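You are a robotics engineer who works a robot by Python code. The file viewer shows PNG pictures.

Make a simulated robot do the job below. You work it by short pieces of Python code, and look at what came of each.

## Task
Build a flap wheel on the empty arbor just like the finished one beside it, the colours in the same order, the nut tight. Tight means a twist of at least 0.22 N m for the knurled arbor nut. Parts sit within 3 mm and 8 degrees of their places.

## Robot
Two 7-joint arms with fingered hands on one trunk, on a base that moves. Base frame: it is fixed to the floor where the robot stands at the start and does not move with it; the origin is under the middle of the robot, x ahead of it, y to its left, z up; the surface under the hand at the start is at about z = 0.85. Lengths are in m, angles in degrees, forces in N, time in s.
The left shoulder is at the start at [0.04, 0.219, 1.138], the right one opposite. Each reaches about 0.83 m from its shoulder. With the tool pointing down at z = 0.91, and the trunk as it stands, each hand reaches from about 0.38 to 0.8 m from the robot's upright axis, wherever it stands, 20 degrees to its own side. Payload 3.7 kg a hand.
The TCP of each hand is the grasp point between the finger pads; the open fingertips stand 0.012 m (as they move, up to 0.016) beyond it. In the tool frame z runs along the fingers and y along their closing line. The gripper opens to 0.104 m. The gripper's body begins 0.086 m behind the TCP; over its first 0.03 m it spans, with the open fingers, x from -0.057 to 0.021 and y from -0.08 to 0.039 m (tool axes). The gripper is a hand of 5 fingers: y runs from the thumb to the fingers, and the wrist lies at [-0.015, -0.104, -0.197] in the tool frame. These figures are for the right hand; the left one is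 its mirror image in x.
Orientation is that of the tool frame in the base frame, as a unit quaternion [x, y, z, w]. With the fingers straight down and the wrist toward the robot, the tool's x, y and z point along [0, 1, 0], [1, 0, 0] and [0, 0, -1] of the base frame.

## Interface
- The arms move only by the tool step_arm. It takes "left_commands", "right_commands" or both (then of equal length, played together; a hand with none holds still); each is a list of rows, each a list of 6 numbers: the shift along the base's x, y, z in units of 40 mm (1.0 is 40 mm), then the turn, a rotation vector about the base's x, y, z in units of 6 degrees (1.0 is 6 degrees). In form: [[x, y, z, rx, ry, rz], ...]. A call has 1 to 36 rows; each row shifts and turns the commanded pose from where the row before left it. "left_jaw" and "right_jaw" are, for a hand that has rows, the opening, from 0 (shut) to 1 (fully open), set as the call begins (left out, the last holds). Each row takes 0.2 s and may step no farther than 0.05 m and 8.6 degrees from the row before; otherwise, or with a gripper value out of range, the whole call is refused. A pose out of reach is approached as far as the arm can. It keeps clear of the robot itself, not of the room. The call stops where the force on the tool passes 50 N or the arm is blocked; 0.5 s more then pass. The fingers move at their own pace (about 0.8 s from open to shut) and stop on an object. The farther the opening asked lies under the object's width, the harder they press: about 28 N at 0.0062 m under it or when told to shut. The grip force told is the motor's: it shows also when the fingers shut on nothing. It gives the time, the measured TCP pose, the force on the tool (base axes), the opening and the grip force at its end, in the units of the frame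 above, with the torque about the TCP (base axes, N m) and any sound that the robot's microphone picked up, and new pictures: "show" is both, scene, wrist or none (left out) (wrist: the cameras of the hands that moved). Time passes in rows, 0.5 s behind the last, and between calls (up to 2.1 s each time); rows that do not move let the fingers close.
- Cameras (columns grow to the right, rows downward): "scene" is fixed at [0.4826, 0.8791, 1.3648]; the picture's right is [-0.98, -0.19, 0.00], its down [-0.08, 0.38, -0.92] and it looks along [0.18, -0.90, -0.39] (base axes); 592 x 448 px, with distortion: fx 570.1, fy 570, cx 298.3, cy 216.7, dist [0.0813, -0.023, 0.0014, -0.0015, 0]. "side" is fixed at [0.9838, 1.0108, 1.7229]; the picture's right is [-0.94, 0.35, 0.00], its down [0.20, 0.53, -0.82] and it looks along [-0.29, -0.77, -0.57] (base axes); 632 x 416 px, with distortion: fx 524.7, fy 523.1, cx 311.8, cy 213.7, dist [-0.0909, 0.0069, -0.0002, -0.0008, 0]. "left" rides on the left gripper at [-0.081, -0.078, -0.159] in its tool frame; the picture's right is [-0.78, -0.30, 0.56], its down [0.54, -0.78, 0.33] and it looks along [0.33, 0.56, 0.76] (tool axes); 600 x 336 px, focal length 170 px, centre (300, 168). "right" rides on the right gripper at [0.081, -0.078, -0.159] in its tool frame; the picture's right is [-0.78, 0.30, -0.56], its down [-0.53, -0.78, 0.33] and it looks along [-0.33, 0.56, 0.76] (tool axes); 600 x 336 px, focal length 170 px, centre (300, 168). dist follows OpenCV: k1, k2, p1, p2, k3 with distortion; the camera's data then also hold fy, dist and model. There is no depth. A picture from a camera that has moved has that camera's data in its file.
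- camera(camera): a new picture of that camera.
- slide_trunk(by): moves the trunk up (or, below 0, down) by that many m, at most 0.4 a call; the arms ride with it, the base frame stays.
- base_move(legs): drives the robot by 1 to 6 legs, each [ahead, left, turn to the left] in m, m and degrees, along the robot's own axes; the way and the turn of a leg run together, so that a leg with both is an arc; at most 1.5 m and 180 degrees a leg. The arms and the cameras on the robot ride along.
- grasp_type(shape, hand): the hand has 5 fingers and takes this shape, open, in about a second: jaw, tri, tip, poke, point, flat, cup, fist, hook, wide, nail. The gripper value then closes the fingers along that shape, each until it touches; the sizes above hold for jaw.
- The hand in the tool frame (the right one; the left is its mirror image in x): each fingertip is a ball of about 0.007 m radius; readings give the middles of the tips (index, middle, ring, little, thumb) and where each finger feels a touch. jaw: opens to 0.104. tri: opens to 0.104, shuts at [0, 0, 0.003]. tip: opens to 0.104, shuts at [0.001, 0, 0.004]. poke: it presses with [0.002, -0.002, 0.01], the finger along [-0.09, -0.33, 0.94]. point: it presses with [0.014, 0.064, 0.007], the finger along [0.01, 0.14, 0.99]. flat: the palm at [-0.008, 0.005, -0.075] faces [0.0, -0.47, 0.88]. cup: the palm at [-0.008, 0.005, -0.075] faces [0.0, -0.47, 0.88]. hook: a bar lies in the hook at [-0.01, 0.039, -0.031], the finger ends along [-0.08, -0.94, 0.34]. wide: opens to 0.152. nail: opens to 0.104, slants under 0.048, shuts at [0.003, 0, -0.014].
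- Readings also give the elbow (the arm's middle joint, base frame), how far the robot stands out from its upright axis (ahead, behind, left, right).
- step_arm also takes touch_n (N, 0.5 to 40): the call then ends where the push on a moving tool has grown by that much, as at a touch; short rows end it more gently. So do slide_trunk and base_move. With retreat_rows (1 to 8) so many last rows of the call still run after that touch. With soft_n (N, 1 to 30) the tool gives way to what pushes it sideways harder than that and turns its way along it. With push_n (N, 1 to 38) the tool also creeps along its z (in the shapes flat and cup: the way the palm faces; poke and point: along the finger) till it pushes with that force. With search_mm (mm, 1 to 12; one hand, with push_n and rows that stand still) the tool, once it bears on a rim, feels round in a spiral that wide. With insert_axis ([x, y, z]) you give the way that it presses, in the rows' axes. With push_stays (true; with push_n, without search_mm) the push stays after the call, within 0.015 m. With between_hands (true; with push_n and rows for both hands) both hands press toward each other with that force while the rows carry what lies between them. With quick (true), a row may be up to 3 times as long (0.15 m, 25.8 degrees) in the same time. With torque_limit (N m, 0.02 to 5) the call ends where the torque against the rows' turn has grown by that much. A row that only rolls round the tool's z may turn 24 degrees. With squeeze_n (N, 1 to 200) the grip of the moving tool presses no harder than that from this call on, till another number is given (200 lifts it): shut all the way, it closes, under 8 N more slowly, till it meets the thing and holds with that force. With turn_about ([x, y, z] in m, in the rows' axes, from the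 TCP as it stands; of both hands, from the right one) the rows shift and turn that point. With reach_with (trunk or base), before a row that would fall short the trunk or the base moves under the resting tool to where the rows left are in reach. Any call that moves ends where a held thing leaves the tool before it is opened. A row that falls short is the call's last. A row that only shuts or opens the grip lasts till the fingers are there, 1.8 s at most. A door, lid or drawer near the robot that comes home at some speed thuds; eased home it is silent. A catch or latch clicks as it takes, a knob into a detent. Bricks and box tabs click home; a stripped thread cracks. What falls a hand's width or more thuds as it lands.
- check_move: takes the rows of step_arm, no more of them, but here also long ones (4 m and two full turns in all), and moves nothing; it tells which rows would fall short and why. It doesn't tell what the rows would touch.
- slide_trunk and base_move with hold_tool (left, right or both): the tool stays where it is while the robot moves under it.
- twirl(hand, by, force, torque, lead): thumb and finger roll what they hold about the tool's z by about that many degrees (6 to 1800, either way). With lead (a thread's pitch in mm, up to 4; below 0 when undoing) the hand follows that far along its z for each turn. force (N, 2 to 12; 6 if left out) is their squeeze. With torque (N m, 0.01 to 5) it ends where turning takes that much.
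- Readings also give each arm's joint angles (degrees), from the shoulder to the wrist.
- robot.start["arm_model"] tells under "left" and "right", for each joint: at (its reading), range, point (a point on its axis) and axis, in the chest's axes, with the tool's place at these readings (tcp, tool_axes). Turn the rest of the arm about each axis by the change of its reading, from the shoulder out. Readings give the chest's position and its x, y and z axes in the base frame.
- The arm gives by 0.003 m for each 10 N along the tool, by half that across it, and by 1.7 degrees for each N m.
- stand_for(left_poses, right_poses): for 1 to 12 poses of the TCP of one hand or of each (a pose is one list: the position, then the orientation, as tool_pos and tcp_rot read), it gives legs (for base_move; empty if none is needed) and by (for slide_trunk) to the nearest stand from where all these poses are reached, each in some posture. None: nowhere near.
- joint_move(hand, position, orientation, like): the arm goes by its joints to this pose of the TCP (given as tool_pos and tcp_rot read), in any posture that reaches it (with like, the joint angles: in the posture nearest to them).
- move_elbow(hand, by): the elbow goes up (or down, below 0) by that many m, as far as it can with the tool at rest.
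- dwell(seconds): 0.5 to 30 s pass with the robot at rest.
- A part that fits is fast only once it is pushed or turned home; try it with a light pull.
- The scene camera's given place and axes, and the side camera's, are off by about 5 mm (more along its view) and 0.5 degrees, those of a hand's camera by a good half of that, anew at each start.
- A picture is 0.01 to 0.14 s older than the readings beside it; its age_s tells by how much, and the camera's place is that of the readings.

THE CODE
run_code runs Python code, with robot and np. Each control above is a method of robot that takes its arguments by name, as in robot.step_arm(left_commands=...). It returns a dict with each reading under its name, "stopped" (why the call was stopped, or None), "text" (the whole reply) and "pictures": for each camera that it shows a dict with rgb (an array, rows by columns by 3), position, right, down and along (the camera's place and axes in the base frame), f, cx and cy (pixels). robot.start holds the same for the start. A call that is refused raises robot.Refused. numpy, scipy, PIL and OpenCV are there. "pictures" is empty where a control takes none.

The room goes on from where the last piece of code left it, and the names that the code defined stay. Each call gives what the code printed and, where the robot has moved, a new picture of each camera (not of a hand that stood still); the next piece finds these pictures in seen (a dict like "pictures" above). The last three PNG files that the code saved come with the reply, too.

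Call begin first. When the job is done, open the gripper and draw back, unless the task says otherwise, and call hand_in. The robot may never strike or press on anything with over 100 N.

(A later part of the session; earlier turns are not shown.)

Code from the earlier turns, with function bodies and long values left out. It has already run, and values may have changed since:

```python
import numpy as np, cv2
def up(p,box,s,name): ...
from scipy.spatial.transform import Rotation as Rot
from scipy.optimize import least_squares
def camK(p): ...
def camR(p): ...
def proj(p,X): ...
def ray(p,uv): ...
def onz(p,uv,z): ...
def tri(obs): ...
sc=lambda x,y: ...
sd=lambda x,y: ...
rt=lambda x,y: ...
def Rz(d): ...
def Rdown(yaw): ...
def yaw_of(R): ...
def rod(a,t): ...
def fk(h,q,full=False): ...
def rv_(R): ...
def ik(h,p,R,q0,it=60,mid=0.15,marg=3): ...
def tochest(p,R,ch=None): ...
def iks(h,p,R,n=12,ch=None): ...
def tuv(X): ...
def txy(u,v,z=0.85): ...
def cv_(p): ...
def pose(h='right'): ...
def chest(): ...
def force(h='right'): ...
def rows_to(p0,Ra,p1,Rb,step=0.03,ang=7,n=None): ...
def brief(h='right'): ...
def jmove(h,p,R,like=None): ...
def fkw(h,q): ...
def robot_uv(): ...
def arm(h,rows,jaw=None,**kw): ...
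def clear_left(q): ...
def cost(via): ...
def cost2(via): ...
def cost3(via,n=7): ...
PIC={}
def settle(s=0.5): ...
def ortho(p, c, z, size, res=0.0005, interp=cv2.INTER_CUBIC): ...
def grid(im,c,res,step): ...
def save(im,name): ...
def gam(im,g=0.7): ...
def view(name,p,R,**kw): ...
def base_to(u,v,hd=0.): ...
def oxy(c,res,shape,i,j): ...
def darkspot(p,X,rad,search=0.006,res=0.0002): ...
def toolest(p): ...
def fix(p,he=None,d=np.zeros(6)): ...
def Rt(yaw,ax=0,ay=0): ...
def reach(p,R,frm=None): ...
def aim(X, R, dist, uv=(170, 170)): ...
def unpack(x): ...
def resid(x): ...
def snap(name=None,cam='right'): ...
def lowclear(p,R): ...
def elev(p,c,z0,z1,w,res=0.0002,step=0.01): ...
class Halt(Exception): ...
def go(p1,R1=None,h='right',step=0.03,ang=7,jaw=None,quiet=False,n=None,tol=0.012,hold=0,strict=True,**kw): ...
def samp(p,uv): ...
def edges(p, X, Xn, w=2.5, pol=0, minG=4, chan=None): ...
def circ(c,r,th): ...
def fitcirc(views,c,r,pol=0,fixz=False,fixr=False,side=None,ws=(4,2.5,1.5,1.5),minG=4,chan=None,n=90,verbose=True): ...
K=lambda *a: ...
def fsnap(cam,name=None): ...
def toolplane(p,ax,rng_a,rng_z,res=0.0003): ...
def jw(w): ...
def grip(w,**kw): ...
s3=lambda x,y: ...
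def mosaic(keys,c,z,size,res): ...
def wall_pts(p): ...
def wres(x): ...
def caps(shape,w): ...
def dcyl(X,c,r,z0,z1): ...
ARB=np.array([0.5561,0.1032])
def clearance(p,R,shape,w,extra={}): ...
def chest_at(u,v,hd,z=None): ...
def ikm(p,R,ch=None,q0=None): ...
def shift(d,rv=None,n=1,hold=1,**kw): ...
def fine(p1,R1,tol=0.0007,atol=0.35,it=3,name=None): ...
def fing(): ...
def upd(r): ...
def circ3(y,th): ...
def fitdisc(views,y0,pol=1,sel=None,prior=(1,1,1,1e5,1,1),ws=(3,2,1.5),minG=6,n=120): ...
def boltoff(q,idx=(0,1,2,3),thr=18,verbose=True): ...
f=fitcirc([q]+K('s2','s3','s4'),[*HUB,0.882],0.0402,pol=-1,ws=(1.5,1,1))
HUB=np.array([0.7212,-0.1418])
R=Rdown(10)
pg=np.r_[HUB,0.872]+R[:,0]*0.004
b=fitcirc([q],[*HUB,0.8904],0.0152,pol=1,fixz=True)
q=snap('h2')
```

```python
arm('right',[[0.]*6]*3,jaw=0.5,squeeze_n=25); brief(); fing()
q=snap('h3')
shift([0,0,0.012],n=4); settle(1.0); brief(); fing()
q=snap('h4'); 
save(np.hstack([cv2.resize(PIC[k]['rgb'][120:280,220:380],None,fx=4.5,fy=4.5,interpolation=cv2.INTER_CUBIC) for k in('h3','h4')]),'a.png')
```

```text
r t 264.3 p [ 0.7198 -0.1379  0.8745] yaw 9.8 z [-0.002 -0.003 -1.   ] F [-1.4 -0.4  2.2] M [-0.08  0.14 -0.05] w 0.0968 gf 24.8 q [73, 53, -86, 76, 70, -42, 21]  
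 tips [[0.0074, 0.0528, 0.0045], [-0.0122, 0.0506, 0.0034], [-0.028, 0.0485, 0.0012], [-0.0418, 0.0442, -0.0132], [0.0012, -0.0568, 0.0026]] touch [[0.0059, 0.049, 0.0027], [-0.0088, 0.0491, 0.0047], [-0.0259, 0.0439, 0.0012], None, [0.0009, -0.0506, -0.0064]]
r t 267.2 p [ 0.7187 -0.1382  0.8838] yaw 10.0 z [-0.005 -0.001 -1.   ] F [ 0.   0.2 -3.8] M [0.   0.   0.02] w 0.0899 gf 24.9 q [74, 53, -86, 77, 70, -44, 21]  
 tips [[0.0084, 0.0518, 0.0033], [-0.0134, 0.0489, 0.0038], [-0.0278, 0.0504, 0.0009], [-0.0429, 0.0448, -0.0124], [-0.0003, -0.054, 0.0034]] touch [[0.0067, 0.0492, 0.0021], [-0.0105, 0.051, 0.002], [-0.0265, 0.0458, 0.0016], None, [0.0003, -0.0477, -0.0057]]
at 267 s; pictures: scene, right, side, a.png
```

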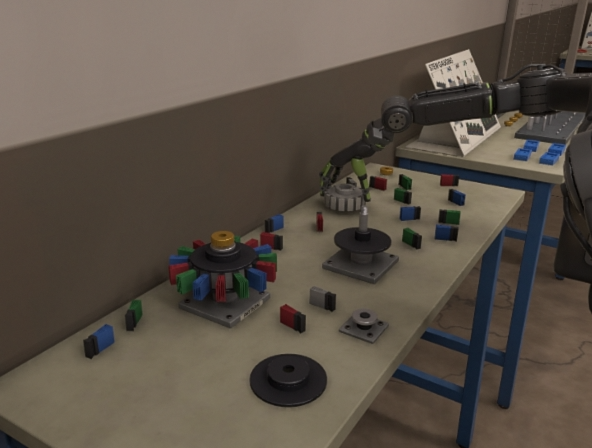

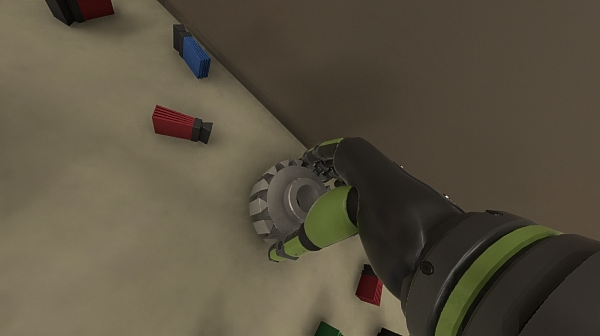

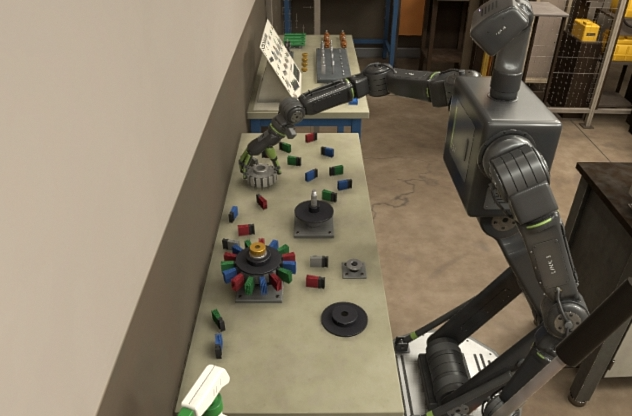

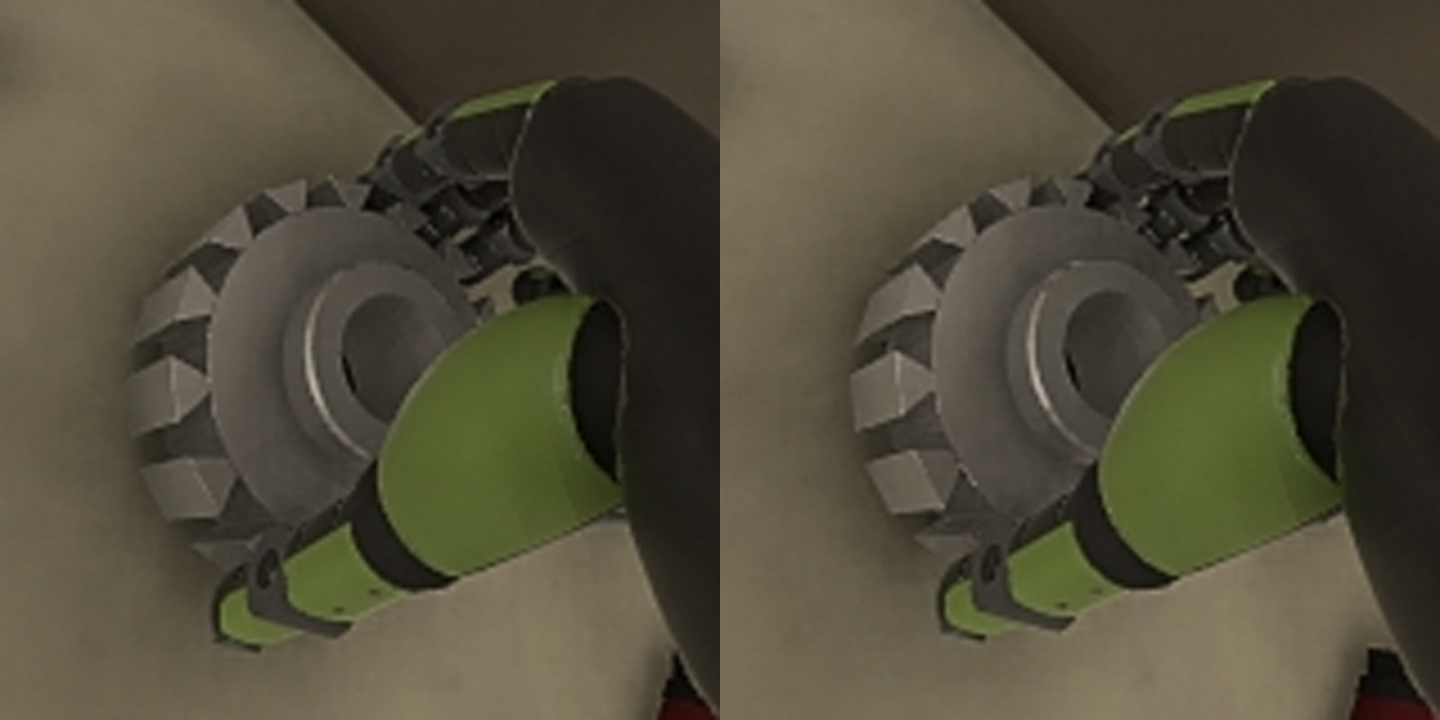

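```python
def inhand_hub(q):
    c=q['tp']+q['tR']@[-0.004,0.001,-0.0065]
    vis=lambda p,P,th:((P-p['tp'])@p['tR'][:,0]>-0.012)&((P-p['tp'])@p['tR'][:,1]>-0.033)
    y=fitdisc([q],[*c,0.0415,0,0],pol=-1,sel=vis,ws=(2.5,1.5,1),minG=5)
    vis2=lambda p,P,th:((P-p['tp'])@(p['tR'][:,0]+p['tR'][:,1])>-0.008)
    b=fitdisc([q],[*(c+[0,0,0.0105]),0.0152,0,0],pol=1,sel=vis2,prior=(1,1,1e4,1e5,1e3,1e3),ws=(2.5,1.5,1),minG=4)
    print('   face',q['tR'].T@(y[:3]-q['tp']),'bore',q['tR'].T@(b[:3]-q['tp']))
    return y,b
for k in('h2','h3','h4'): inhand_hub(PIC[k])
go([0.70,-0.138,0.95],R,step=0.015); go([0.64,-0.05,1.03],R,step=0.02)
R=Rdown(25); go(np.r_[ARB,1.02]+R[:,0]*0.004,R,step=0.02)
q=fine(np.r_[ARB,1.015]+R[:,0]*0.004,R,name='h5'); brief(); fing(); y,b=inhand_hub(q)
up(q,(150,100,450,300),4,'a.png')
p=fsnap('scene'); up(p,(290,130,440,280),6,'b.png')
```

```text
disc [ 0.718  -0.1417  0.8822  0.0415] tilt [0.73 1.51] [42] mad 0.12
disc [ 0.7211 -0.1428  0.8894  0.0152] tilt [-0. -0.] [46] mad 0.06
   face [-0.0026 -0.0028 -0.0098] bore [-0.0042  0.0001 -0.017 ]
disc [ 0.7207 -0.1416  0.879   0.0415] tilt [-0.03 -0.24] [41] mad 0.07
disc [ 0.7207 -0.1416  0.891   0.0152] tilt [-0. -0.] [44] mad 0.06
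   face [-0.0035 -0.0001 -0.005 ] bore [-0.0035 -0.0001 -0.017 ]
disc [ 0.7255 -0.1429  0.8808  0.0415] tilt [ 0.42 -3.36] [39] mad 0.09
disc [ 0.721  -0.1414  0.9008  0.0152] tilt [-0.  0.] [38] mad 0.06
   face [-0.0061  0.0054  0.003 ] bore [-0.0039  0.0011 -0.017 ]
r t 268.7 p [ 0.7013 -0.1363  0.9498] yaw 10.0 z [-0.003 -0.001 -1.   ] F [-0.8 -0.1 -4.6] M [0.03 0.01 0.05] w 0.0899 gf 25.1 q [80, 58, -85, 86, 71, -52, 23]  
r t 270.7 p [ 0.6413 -0.0505  1.0298] yaw 10.1 z [ 0.003 -0.002 -1.   ] F [ 0.9  0.  -4.7] M [ 0.    0.   -0.01] w 0.0894 gf 24.8 q [88, 59, -82, 108, 66, -67, 43]  
r t 273.7 p [0.5537 0.1081 1.0205] yaw 25.2 z [-0.001  0.003 -1.   ] F [ 0.   0.  -5.6] M [ 0.02 -0.    0.  ] w 0.0905 gf 25.4 q [87, 44, -84, 124, 60, -74, 58]  
r t 277.7 p [0.5551 0.1063 1.0148] yaw 25.2 z [-0.003  0.003 -1.   ] F [ 0.2  0.2 -4.9] M [ 0.01  0.03 -0.02] w 0.0954 gf 24.9 q [86, 44, -84, 123, 59, -73, 58]  
 tips [[0.006, 0.0532, 0.0029], [-0.0087, 0.0481, 0.004], [-0.027, 0.0492, 0.001], [-0.0429, 0.0448, -0.0124], [0.0013, -0.0559, 0.0036]] touch [[0.0052, 0.0489, 0.001], [-0.0092, 0.0491, 0.0048], [-0.0243, 0.045, 0.0001], None, [0.0005, -0.0488, -0.0036]]
disc [0.5459 0.1063 1.042  0.0415] tilt [-13.77   4.19] [27] mad 0.14
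disc [0.554  0.106  1.0322 0.0152] tilt [-0. -0.] [62] mad 0.06
   face [ 0.0031 -0.0081 -0.0267] bore [-0.0007 -0.0009 -0.017 ]
at 278 s; pictures: scene, right, side, a.png, b.png
```

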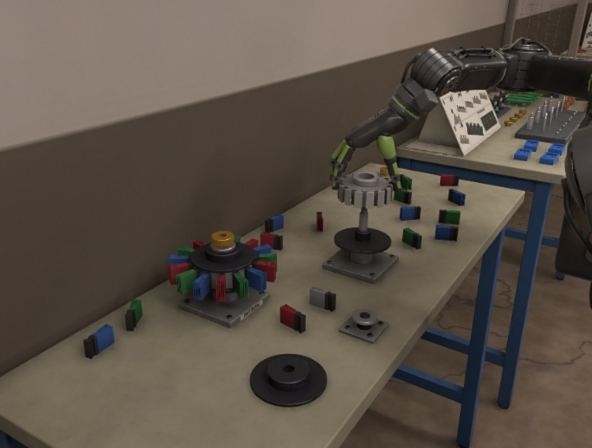

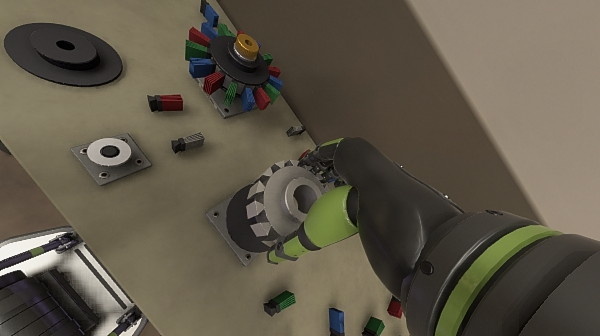

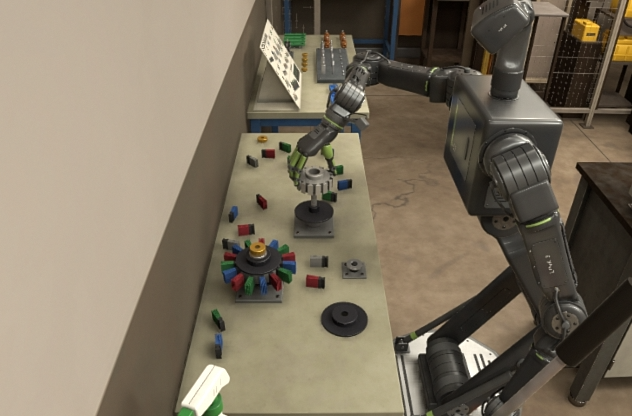

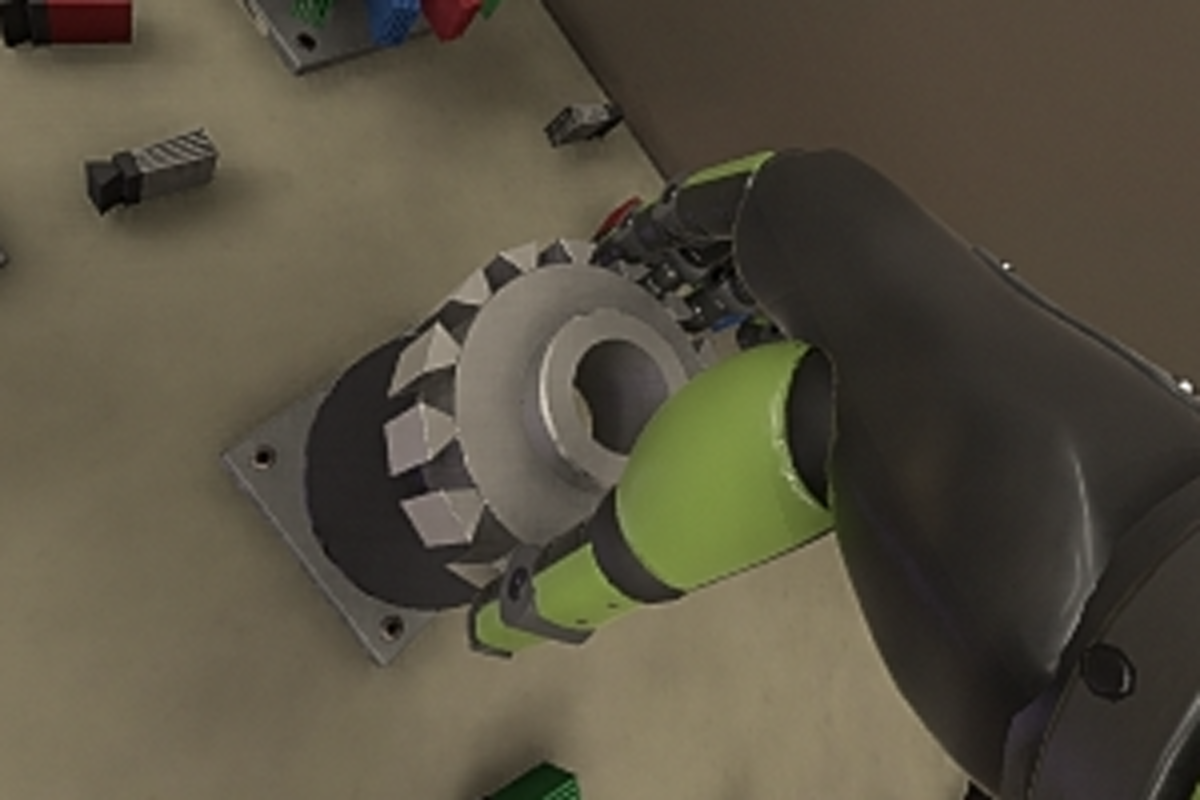

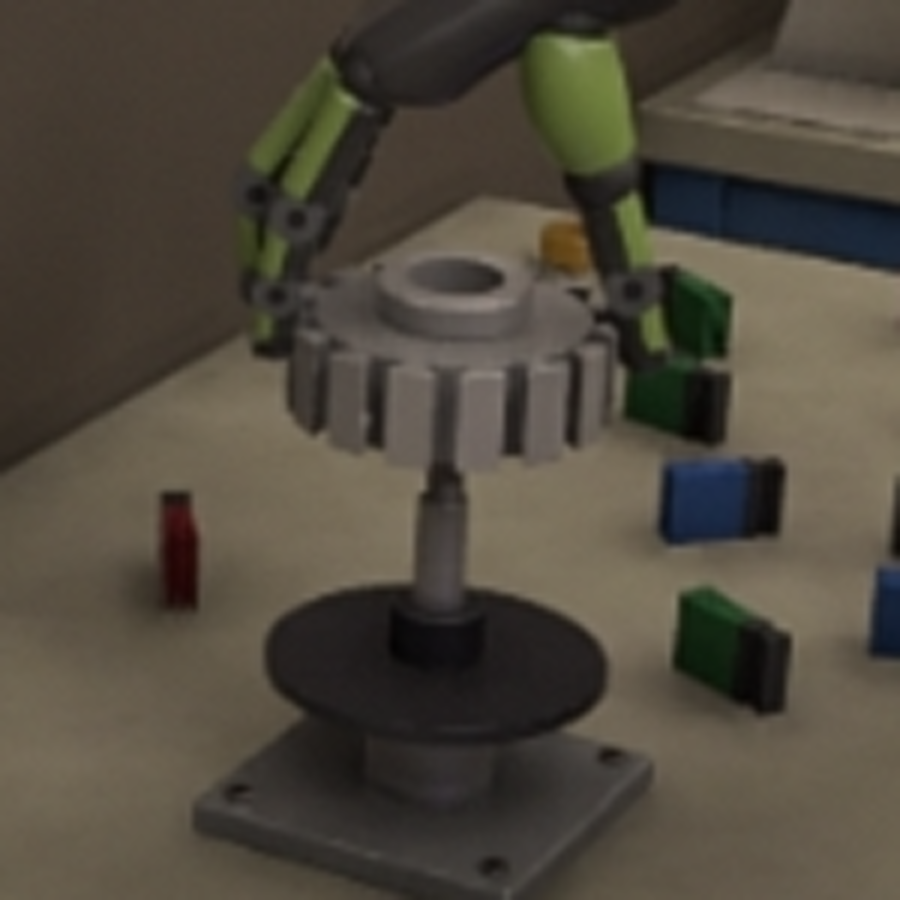

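```python
def hubfit(views,y0,ws=(3,2,1.5,1)):
    # y: centre of the top face, tilt x,y
    y=np.array(y0,float); th=np.linspace(0,2*np.pi,120,endpoint=False)
    def pts_(y,r,dz,t):
        R=Rot.from_rotvec([y[3],y[4],0]).as_matrix(); return y[:3]+np.c_[r*np.cos(t),r*np.sin(t),dz+0*t]@R.T
    for w in ws:
        M=[]
        for p in views:
            for r,dz,pol in[(0.0152,0.0112,1),(0.0415,0,-1)]:
                P=pts_(y,r,dz,th); m,nn,ok,g=edges(p,np.stack([P,pts_(y,r,dz,th+1e-3)],1),pts_(y,r*1.02,dz,th),w if p['cam']=='right' else min(w,1.5),pol,5)
                if p['cam']=='right':
                    L=(P-p['tp'])@p['tR']; ok&=((L[:,0]>-0.012)&(L[:,1]>-0.033)) if pol<0 else (L[:,0]+L[:,1]>-0.008)
                elif pol<0: continue
                M.append((p,r,dz,m[ok],nn[ok],th[ok]))
        f=lambda z:np.concatenate([((proj(p,pts_(z,r,dz,t))-m)*nn).sum(1) for p,r,dz,m,nn,t in M if len(t)])
        s=least_squares(f,y,x_scale=[1e-3]*3+[1e-2]*2,loss='cauchy',f_scale=0.3); y=s.x
    print('hub',y[:3],'tilt',np.degrees(y[3:]).round(1),[len(a[5]) for a in M],'mad %.2f'%np.median(np.abs(s.fun)))
    return y,pts_
q=PIC['h5']; ps=fsnap('scene'); pd=fsnap('side')
y,pts_=hubfit([q,ps,pd],[0.555,0.104,1.02,np.radians(-7),np.radians(-3)])
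def overlay(p,curves,box,s,col=(255,0,0)):
    x0,y0,x1,y1=box; im=gam(cv2.resize(p['rgb'][y0:y1,x0:x1],None,fx=s,fy=s,interpolation=cv2.INTER_CUBIC),0.7).copy()
    for c in curves:
        uv=(proj(p,c)-[x0,y0]+.5)*s-.5
        cv2.polylines(im,[np.round(uv*16).astype(np.int32)],False,col,1,cv2.LINE_AA,4)
    return im
th=np.linspace(0,2*np.pi,80); cur=[pts_(y,0.0152,0.0112,th),pts_(y,0.0415,0,th),pts_(y,0.0495,-0.029,th),pts_(y,0.0495,0,th)]
save(np.hstack([overlay(q,cur,(230,140,350,260),5),overlay(ps,cur,(325,150,400,225),8),overlay(pd,cur,(285,150,345,210),10)]),'a.png')
```

```text
hub [0.5549 0.1054 1.0201] tilt [-2.1  0.2] [65, 38, 75, 76] mad 0.16
at 278 s; pictures: a.png
```

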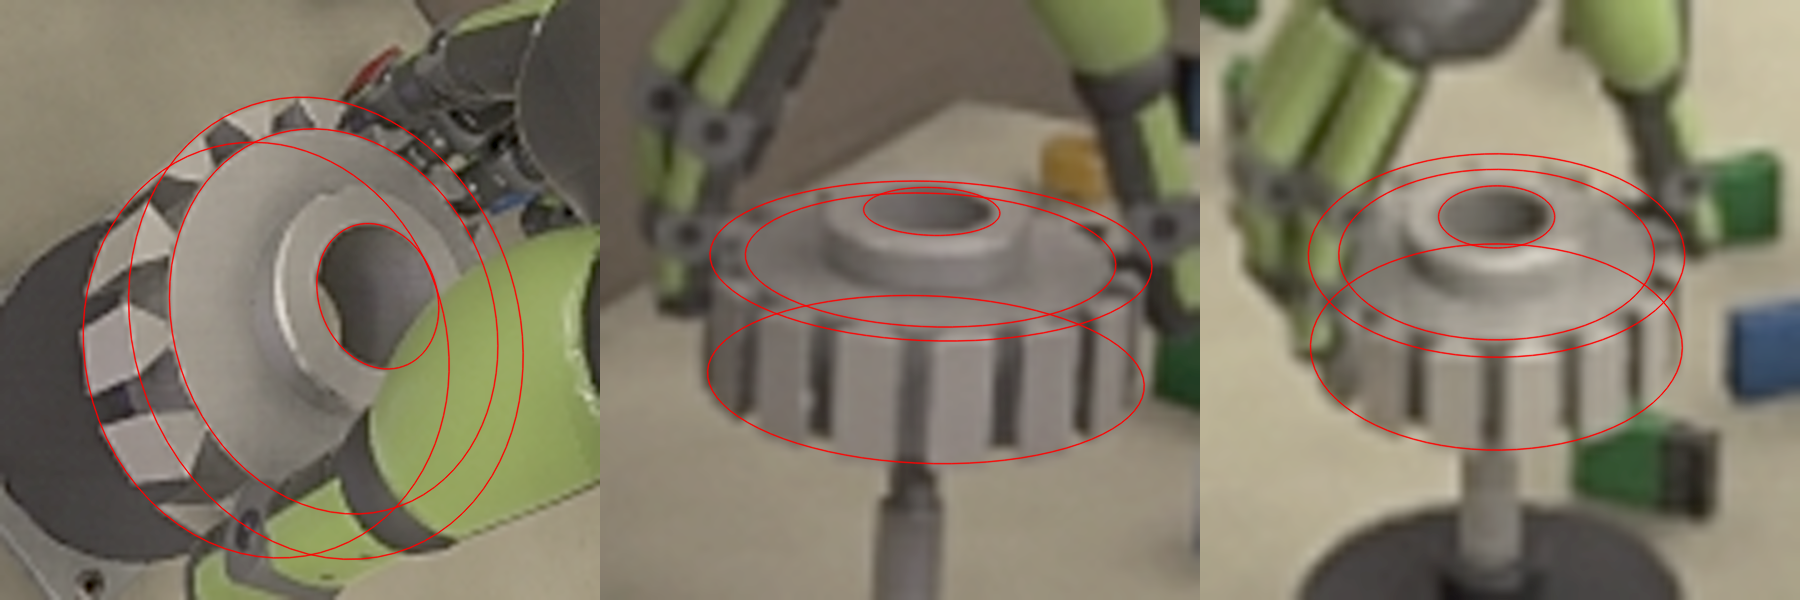

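```python
o=boltoff(q,(0,1)); off=o[:,:2].mean(0)
loc=q['tR'].T@(y[:3]-q['tp']); print(loc)
shift(np.r_[ARB+off-y[:2],-0.005],rv=[1.8,0,0],n=2)
shift([0,0,-0.045],n=9,touch_n=4); settle(); brief(); fing()
q=snap('h6'); ps=fsnap('scene'); pd=fsnap('side')
y,pts_=hubfit([q,ps,pd],[*(q['tp']+q['tR']@loc),0,0]); o=boltoff(q,(0,1))
cur=[pts_(y,0.0152,0.0112,th),pts_(y,0.0415,0,th),pts_(y,0.0495,-0.029,th),pts_(y,0.0495,0,th)]
save(np.hstack([overlay(q,cur,(230,140,350,260),5),overlay(ps,cur,(325,185,400,260),8),overlay(pd,cur,(285,170,345,230),10)]),'a.png')
```

```text
bolts [[0.1, -0.1, 0.0, 28.5], [0.5, -0.6, 1.0, 27.5]]
[-0.0017 -0.0003 -0.0049]
r t 281.2 p [0.5561 0.1032 0.9658] yaw 25.1 z [-0.001  0.035 -0.999] F [ 0.9 -0.1 -5.4] M [ 0.02 -0.   -0.01] w 0.0952 gf 24.8 q [80, 46, -87, 123, 51, -67, 59]  
 tips [[0.006, 0.0532, 0.0029], [-0.0103, 0.0475, 0.003], [-0.027, 0.0492, 0.001], [-0.0429, 0.0448, -0.0124], [0.0013, -0.0559, 0.0036]] touch [[0.0062, 0.0489, 0.0014], [-0.0094, 0.049, 0.005], [-0.0245, 0.0449, 0.0009], None, [0.0006, -0.0491, -0.0035]]
hub [0.5568 0.1009 0.9698] tilt [-0.9 -0.7] [64, 36, 85, 77] mad 0.13
bolts [[-0.2, 0.3, 0.0, 27.1], [0.1, -0.4, 1.0, 27.7]]
at 281 s; pictures: scene, right, side, a.png
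```

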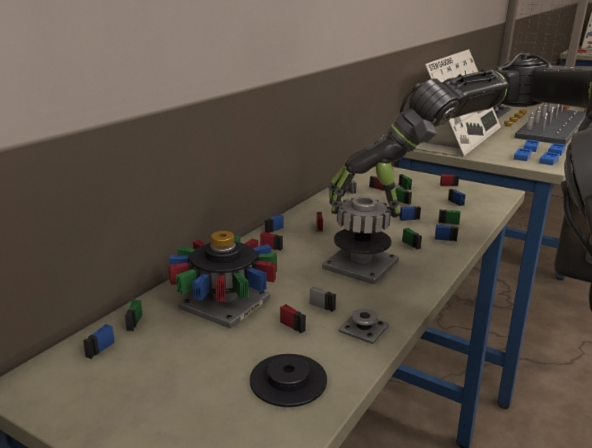

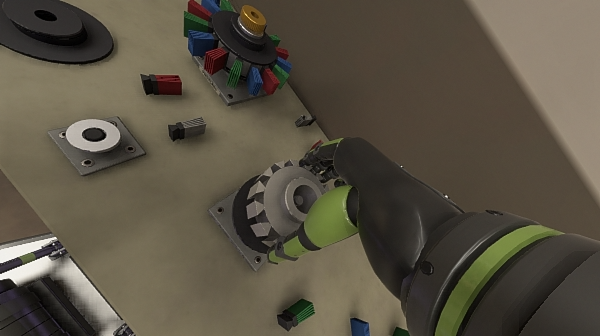

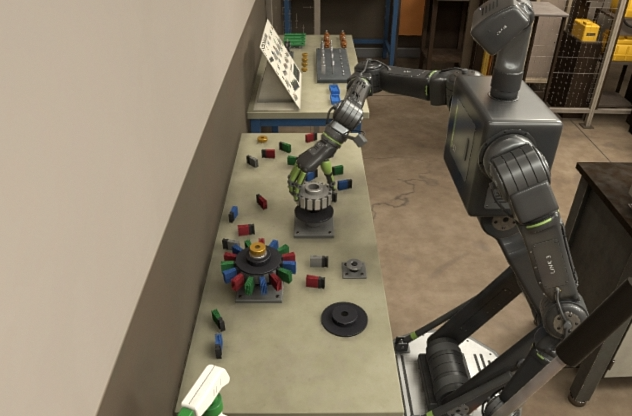

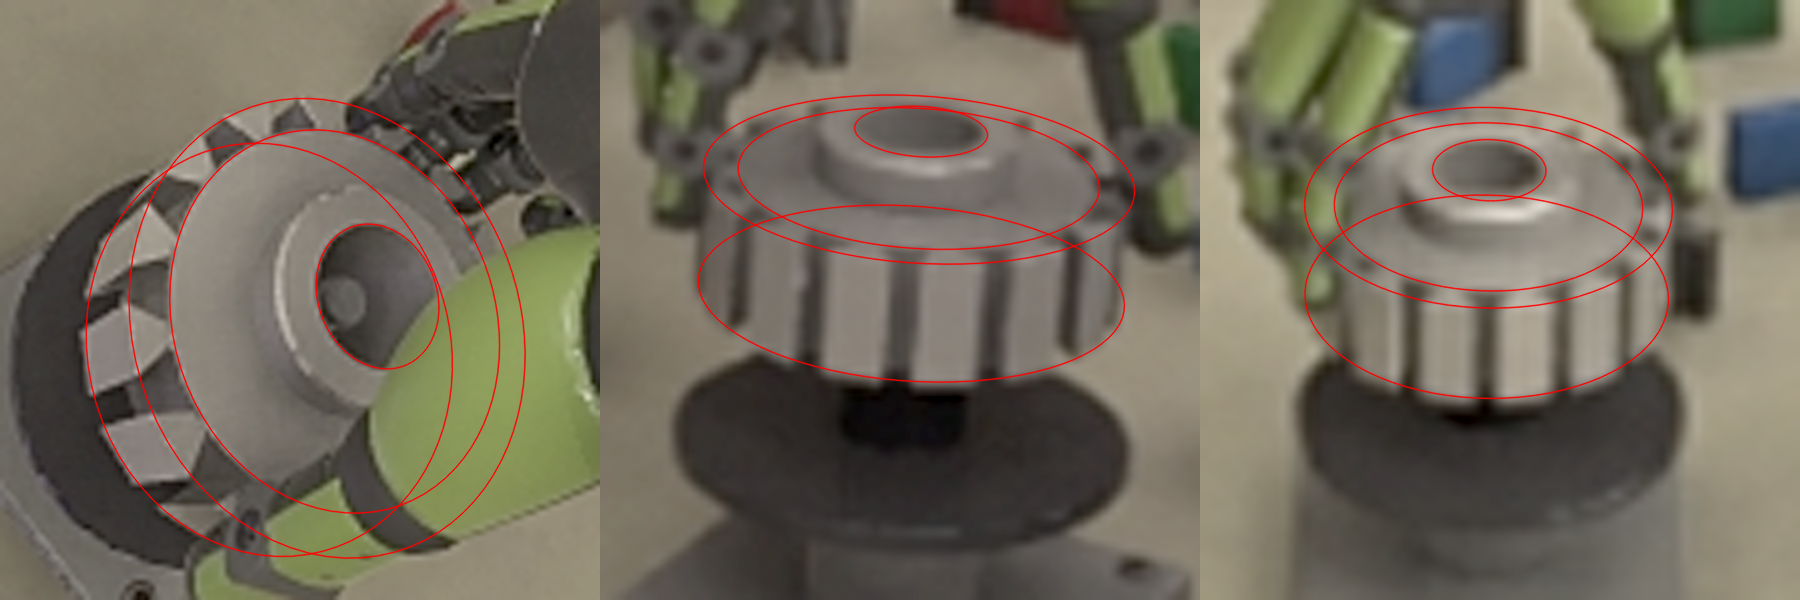

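```python
shift([-0.0007,0.0018,0]); settle()
r=shift([0,0,-0.043],n=20,touch_n=4); settle(); brief(); fing(); print(r['stopped'])
```

```text
r t 287.1 p [0.5547 0.106  0.9328] yaw 25.0 z [-0.002  0.031 -1.   ] F [-0.7 -0.7 -2.1] M [-0.02  0.15  0.  ] w 0.095 gf 24.4 q [76, 45, -89, 122, 46, -64, 60]  
 tips [[0.0063, 0.0523, 0.0045], [-0.0102, 0.0486, 0.0037], [-0.0258, 0.0482, 0.0011], [-0.0429, 0.0448, -0.0124], [0.0015, -0.0568, 0.0022]] touch [[0.0072, 0.0486, 0.0012], [-0.0118, 0.0481, 0.0045], [-0.0243, 0.0435, 0.0011], None, [0.0011, -0.0496, -0.0036]]
stopped in row 19 (right hand): the force on the tool changed by as much as was asked; the commanded pose now lies on the row's line, as far along as the tool got
at 287 s; pictures: scene, right, side
```

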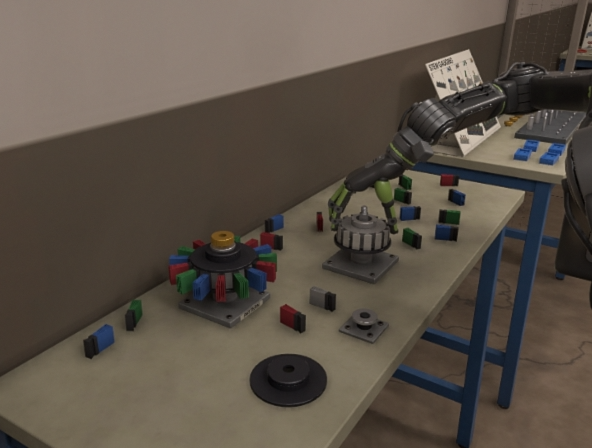

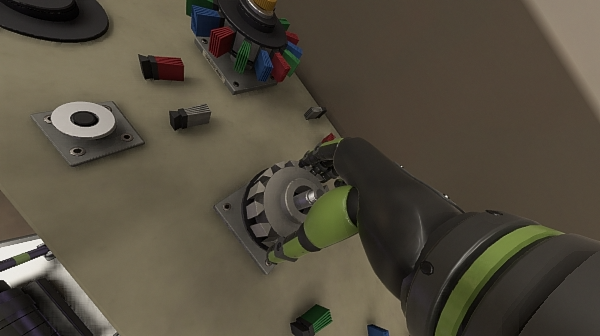

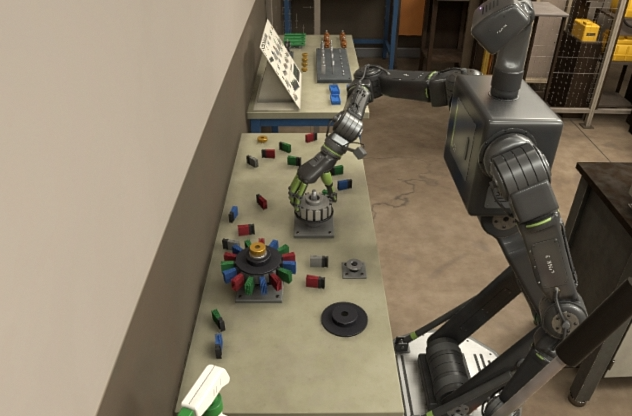

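```python
arm('right',[[0.]*6]*3,jaw=0.78); brief(); fing()
shift([0,0,0.08],n=5)
upd(robot.grasp_type(shape='tip',hand='right')); grip(0.024)
for i,(yaw,xo,yo,z) in enumerate([(25,0.13,-0.05,0.99),(-20,0.14,-0.04,0.97),(70,0.12,-0.02,1.0),(30,0.075,0.0,0.99)]):
    R=Rdown(yaw); p=np.r_[ARB,z]-R[:,0]*xo-R[:,1]*yo
    ok,tx=reach(p,R)
    if not ok: print(i,tx[:200]); continue
    view('hv%d'%i,p,R)
HV=[PIC[k] for k in PIC if k.startswith('hv')]
b=fitcirc(HV,[*ARB,0.946],0.0152,pol=1)
f=fitcirc(HV,[*ARB,0.935],0.0410,pol=-1,ws=(2,1.5,1,1))
save(np.hstack([grid(gam(ortho(p,ARB,f[2],0.12,0.00015)),ARB,0.00015,0.01) for p in HV[:2]]),'a.png')
up(HV[1],(20,100,260,330),5,'b.png')
```

```text
r t 288.9 p [0.5546 0.1064 0.9325] yaw 25.1 z [ 0.     0.032 -0.999] F [-0.5  0.7 -0.2] M [-0.04  0.01 -0.02] w 0.1178 gf 0.1 q [76, 45, -90, 122, 45, -64, 61]  
 tips [[0.0066, 0.066, -0.0014], [-0.0111, 0.0671, 0.0001], [-0.0273, 0.0664, -0.0038], [-0.0429, 0.0645, -0.0246], [0.0002, -0.0675, -0.0014]] touch None
r t 295.2 p [0.6572 0.0071 0.9888] yaw 25.2 z [ 0.002  0.006 -1.   ] F [ 0.5 -0.1 -0.3] M [ 0.04 -0.02 -0.01] w 0.0263 gf 0.1 q [82, 51, -83, 101, 68, -58, 29]  
r t 298.0 p [ 0.5455 -0.0412  0.9691] yaw -20.4 z [ 0.    -0.003 -1.   ] F [-0.2 -0.1  0. ] M [0.01 0.03 0.  ] w 0.0263 gf 0.0 q [79, 59, -86, 130, 45, -91, 92]  
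r t 302.2 p [0.6732 0.0819 1.0007] yaw 69.8 z [-0.002 -0.004 -1.   ] F [ 0.1 -0.4 -0.7] M [-0.    0.03 -0.01] w 0.0263 gf 0.2 q [83, 36, -79, 78, 102, -63, -32]  
r t 305.0 p [0.5958 0.0381 0.9902] yaw 30.4 z [ 0.001  0.004 -1.   ] F [ 0.4 -0.3 -0.3] M [ 0.02  0.01 -0.05] w 0.0263 gf 0.1 q [84, 54, -86, 115, 66, -59, 36]  
circle [0.5568 0.1036 0.9459 0.0153] n [78, 81, 82, 79] mad 0.19
circle [0.5568 0.1036 0.9334 0.0417] n [60, 64, 74, 65] mad 0.24
at 305 s; pictures: scene, right, side, a.png, b.png
```

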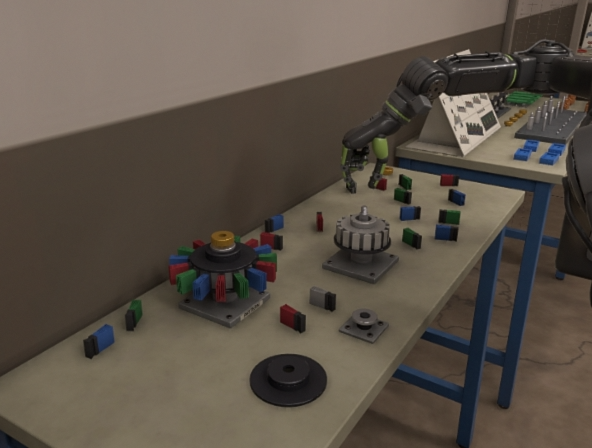

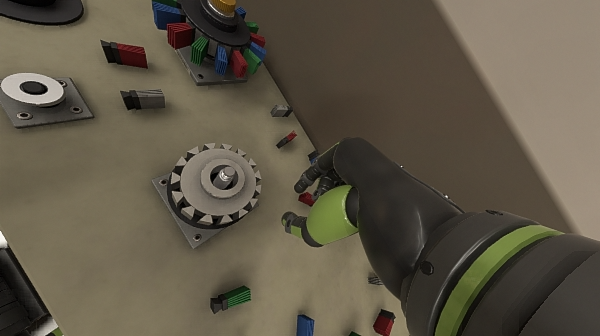

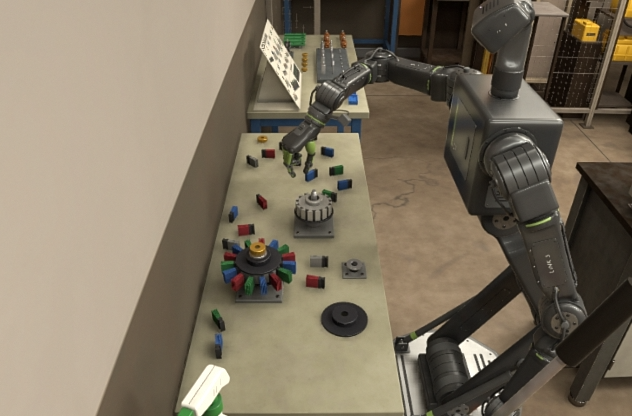

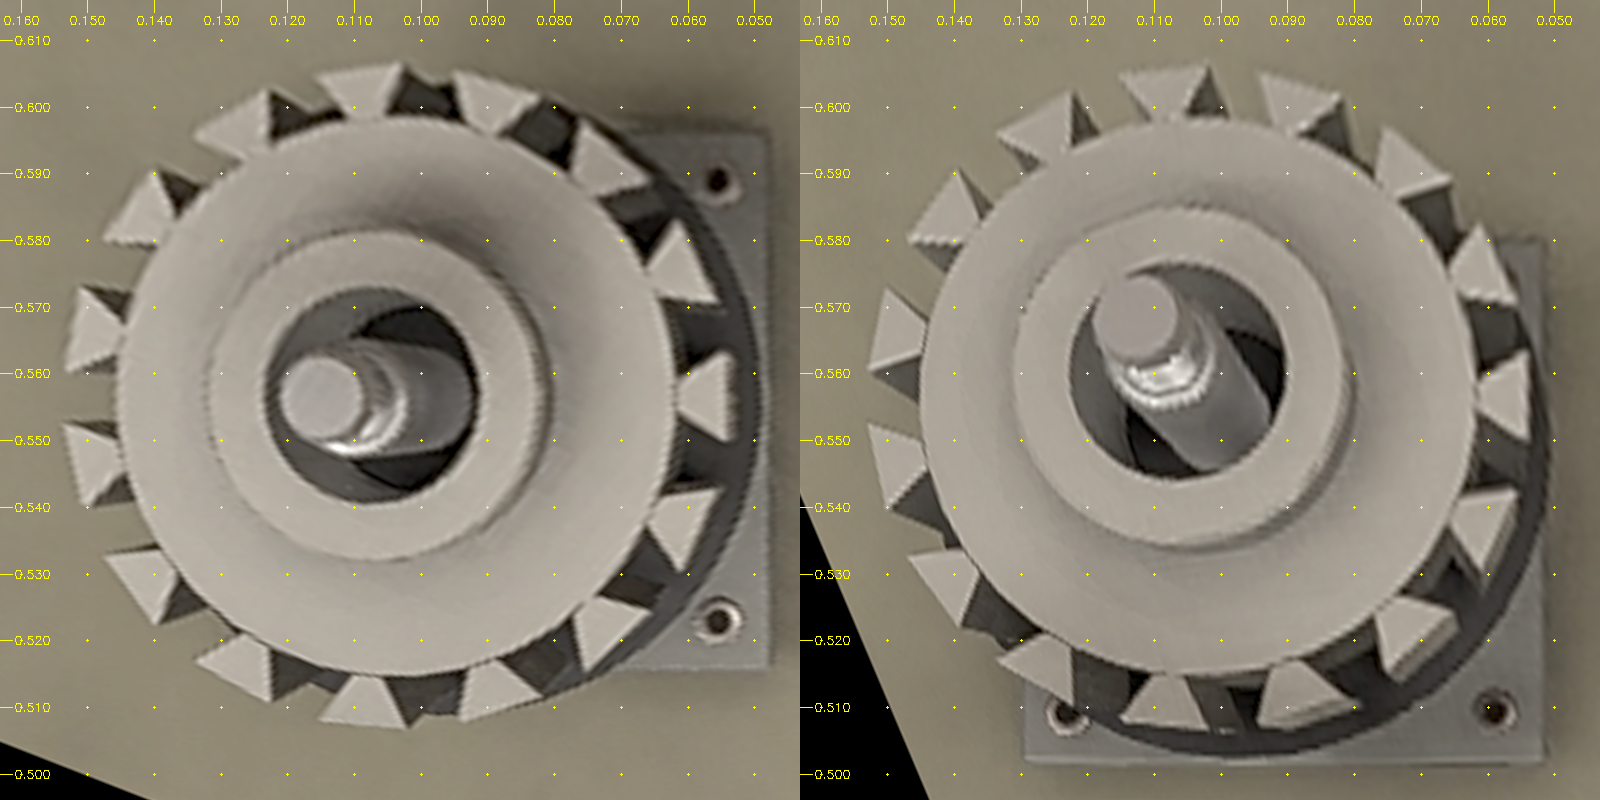

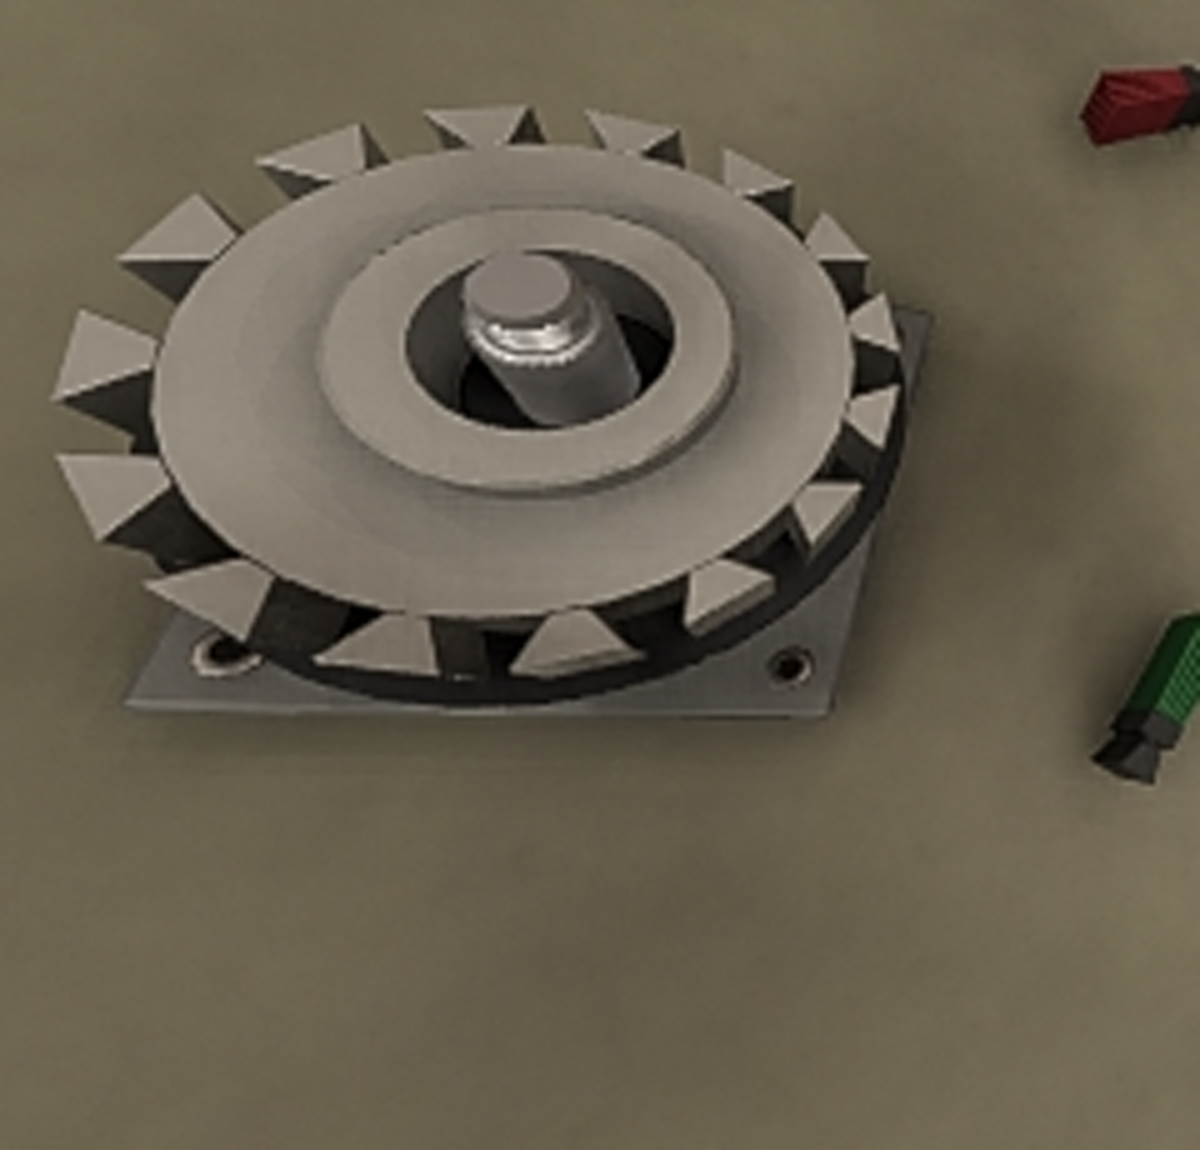

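```python
def ortho_dir(p,c,z,az,L=0.06,Wd=0.03,res=0.00005):
    # image right = direction az, image up = az+90
    a=np.array([np.cos(np.radians(az)),np.sin(np.radians(az)),0]); b=np.array([-a[1],a[0],0])
    nw,nh=int(round(L/res)),int(round(Wd/res)); ii,jj=np.mgrid[0:nh,0:nw]
    X=np.r_[c[:2],z]+((jj-nw/2+.5)*res).reshape(-1,1)*a+((nh/2-.5-ii)*res).reshape(-1,1)*b
    uv=proj(p,X).astype(np.float32); im=gam(cv2.remap(p['rgb'],uv[:,0].reshape(nh,nw),uv[:,1].reshape(nh,nw),cv2.INTER_CUBIC),0.6).copy()
    for x in np.arange(-100,101,5):
        for y in np.arange(-100,101,5):
            cv2.circle(im,(int(round(x*1e-3/res+nw/2-.5)),int(round(nh/2-.5-y*1e-3/res))),2 if x==0 or y==0 else 1,(255,255,0),-1)
    return im
s25=lambda x,y:((x+.5)/2.5-.5,(y+.5)/2.5-.5)
print(tri([(PIC['s4'],s25(234,623)),(PIC['s1'],s25(303,722))]))
print(onz(PIC['s4'],[s25(234,623),s25(306,622),s25(133,827),s25(211,815)],0.88))
print(onz(PIC['s3'],[s25(405,572),s25(419,591),s25(256,648),s25(274,678)],0.88))
print(onz(PIC['s2'],[s25(705,690),s25(741,701),s25(700,805),s25(721,809)],0.88))
print(onz(PIC['s2'],[s25(325,770),s25(365,733),s25(216,703),s25(267,660)],0.88))
```

```text
(array([ 0.5015, -0.1735,  0.8735]), [array([-0.2,  0.1]), array([ 0.1, -0.1])])
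[[ 0.5023 -0.175   0.88  ]
 [ 0.5077 -0.189   0.88  ]
 [ 0.4605 -0.1893  0.88  ]
 [ 0.4649 -0.2012  0.88  ]]
[[ 0.5298 -0.3239  0.88  ]
 [ 0.5254 -0.3327  0.88  ]
 [ 0.4924 -0.3009  0.88  ]
 [ 0.4862 -0.3114  0.88  ]]
[[ 0.5369 -0.3077  0.88  ]
 [ 0.5268 -0.328   0.88  ]
 [ 0.492  -0.3002  0.88  ]
 [ 0.4867 -0.3108  0.88  ]]
[[ 0.5483 -0.1675  0.88  ]
 [ 0.5561 -0.1764  0.88  ]
 [ 0.5747 -0.1394  0.88  ]
 [ 0.5847 -0.1487  0.88  ]]
at 305 s; pictures: none, as the robot has not moved
```

```python
save(np.vstack([ortho_dir(PIC['s3'],(0.5085,-0.3172),0.88,-30,0.07,0.025,0.00006),ortho_dir(PIC['s4'],(0.484,-0.1886),0.88,17,0.07,0.025,0.00006),ortho_dir(PIC['s2'],(0.565,-0.159),0.88,226,0.07,0.025,0.00006)]),'a.png')
save(np.vstack([ortho_dir(p,ARB+0.045*np.array([np.cos(np.radians(a)),np.sin(np.radians(a))]),0.9345,a+180,0.035,0.025,0.00006) for p,a in[(HV[0],138),(HV[1],114),(HV[1],162)]]),'b.png')
```

```text
at 305 s; pictures: a.png, b.png
```

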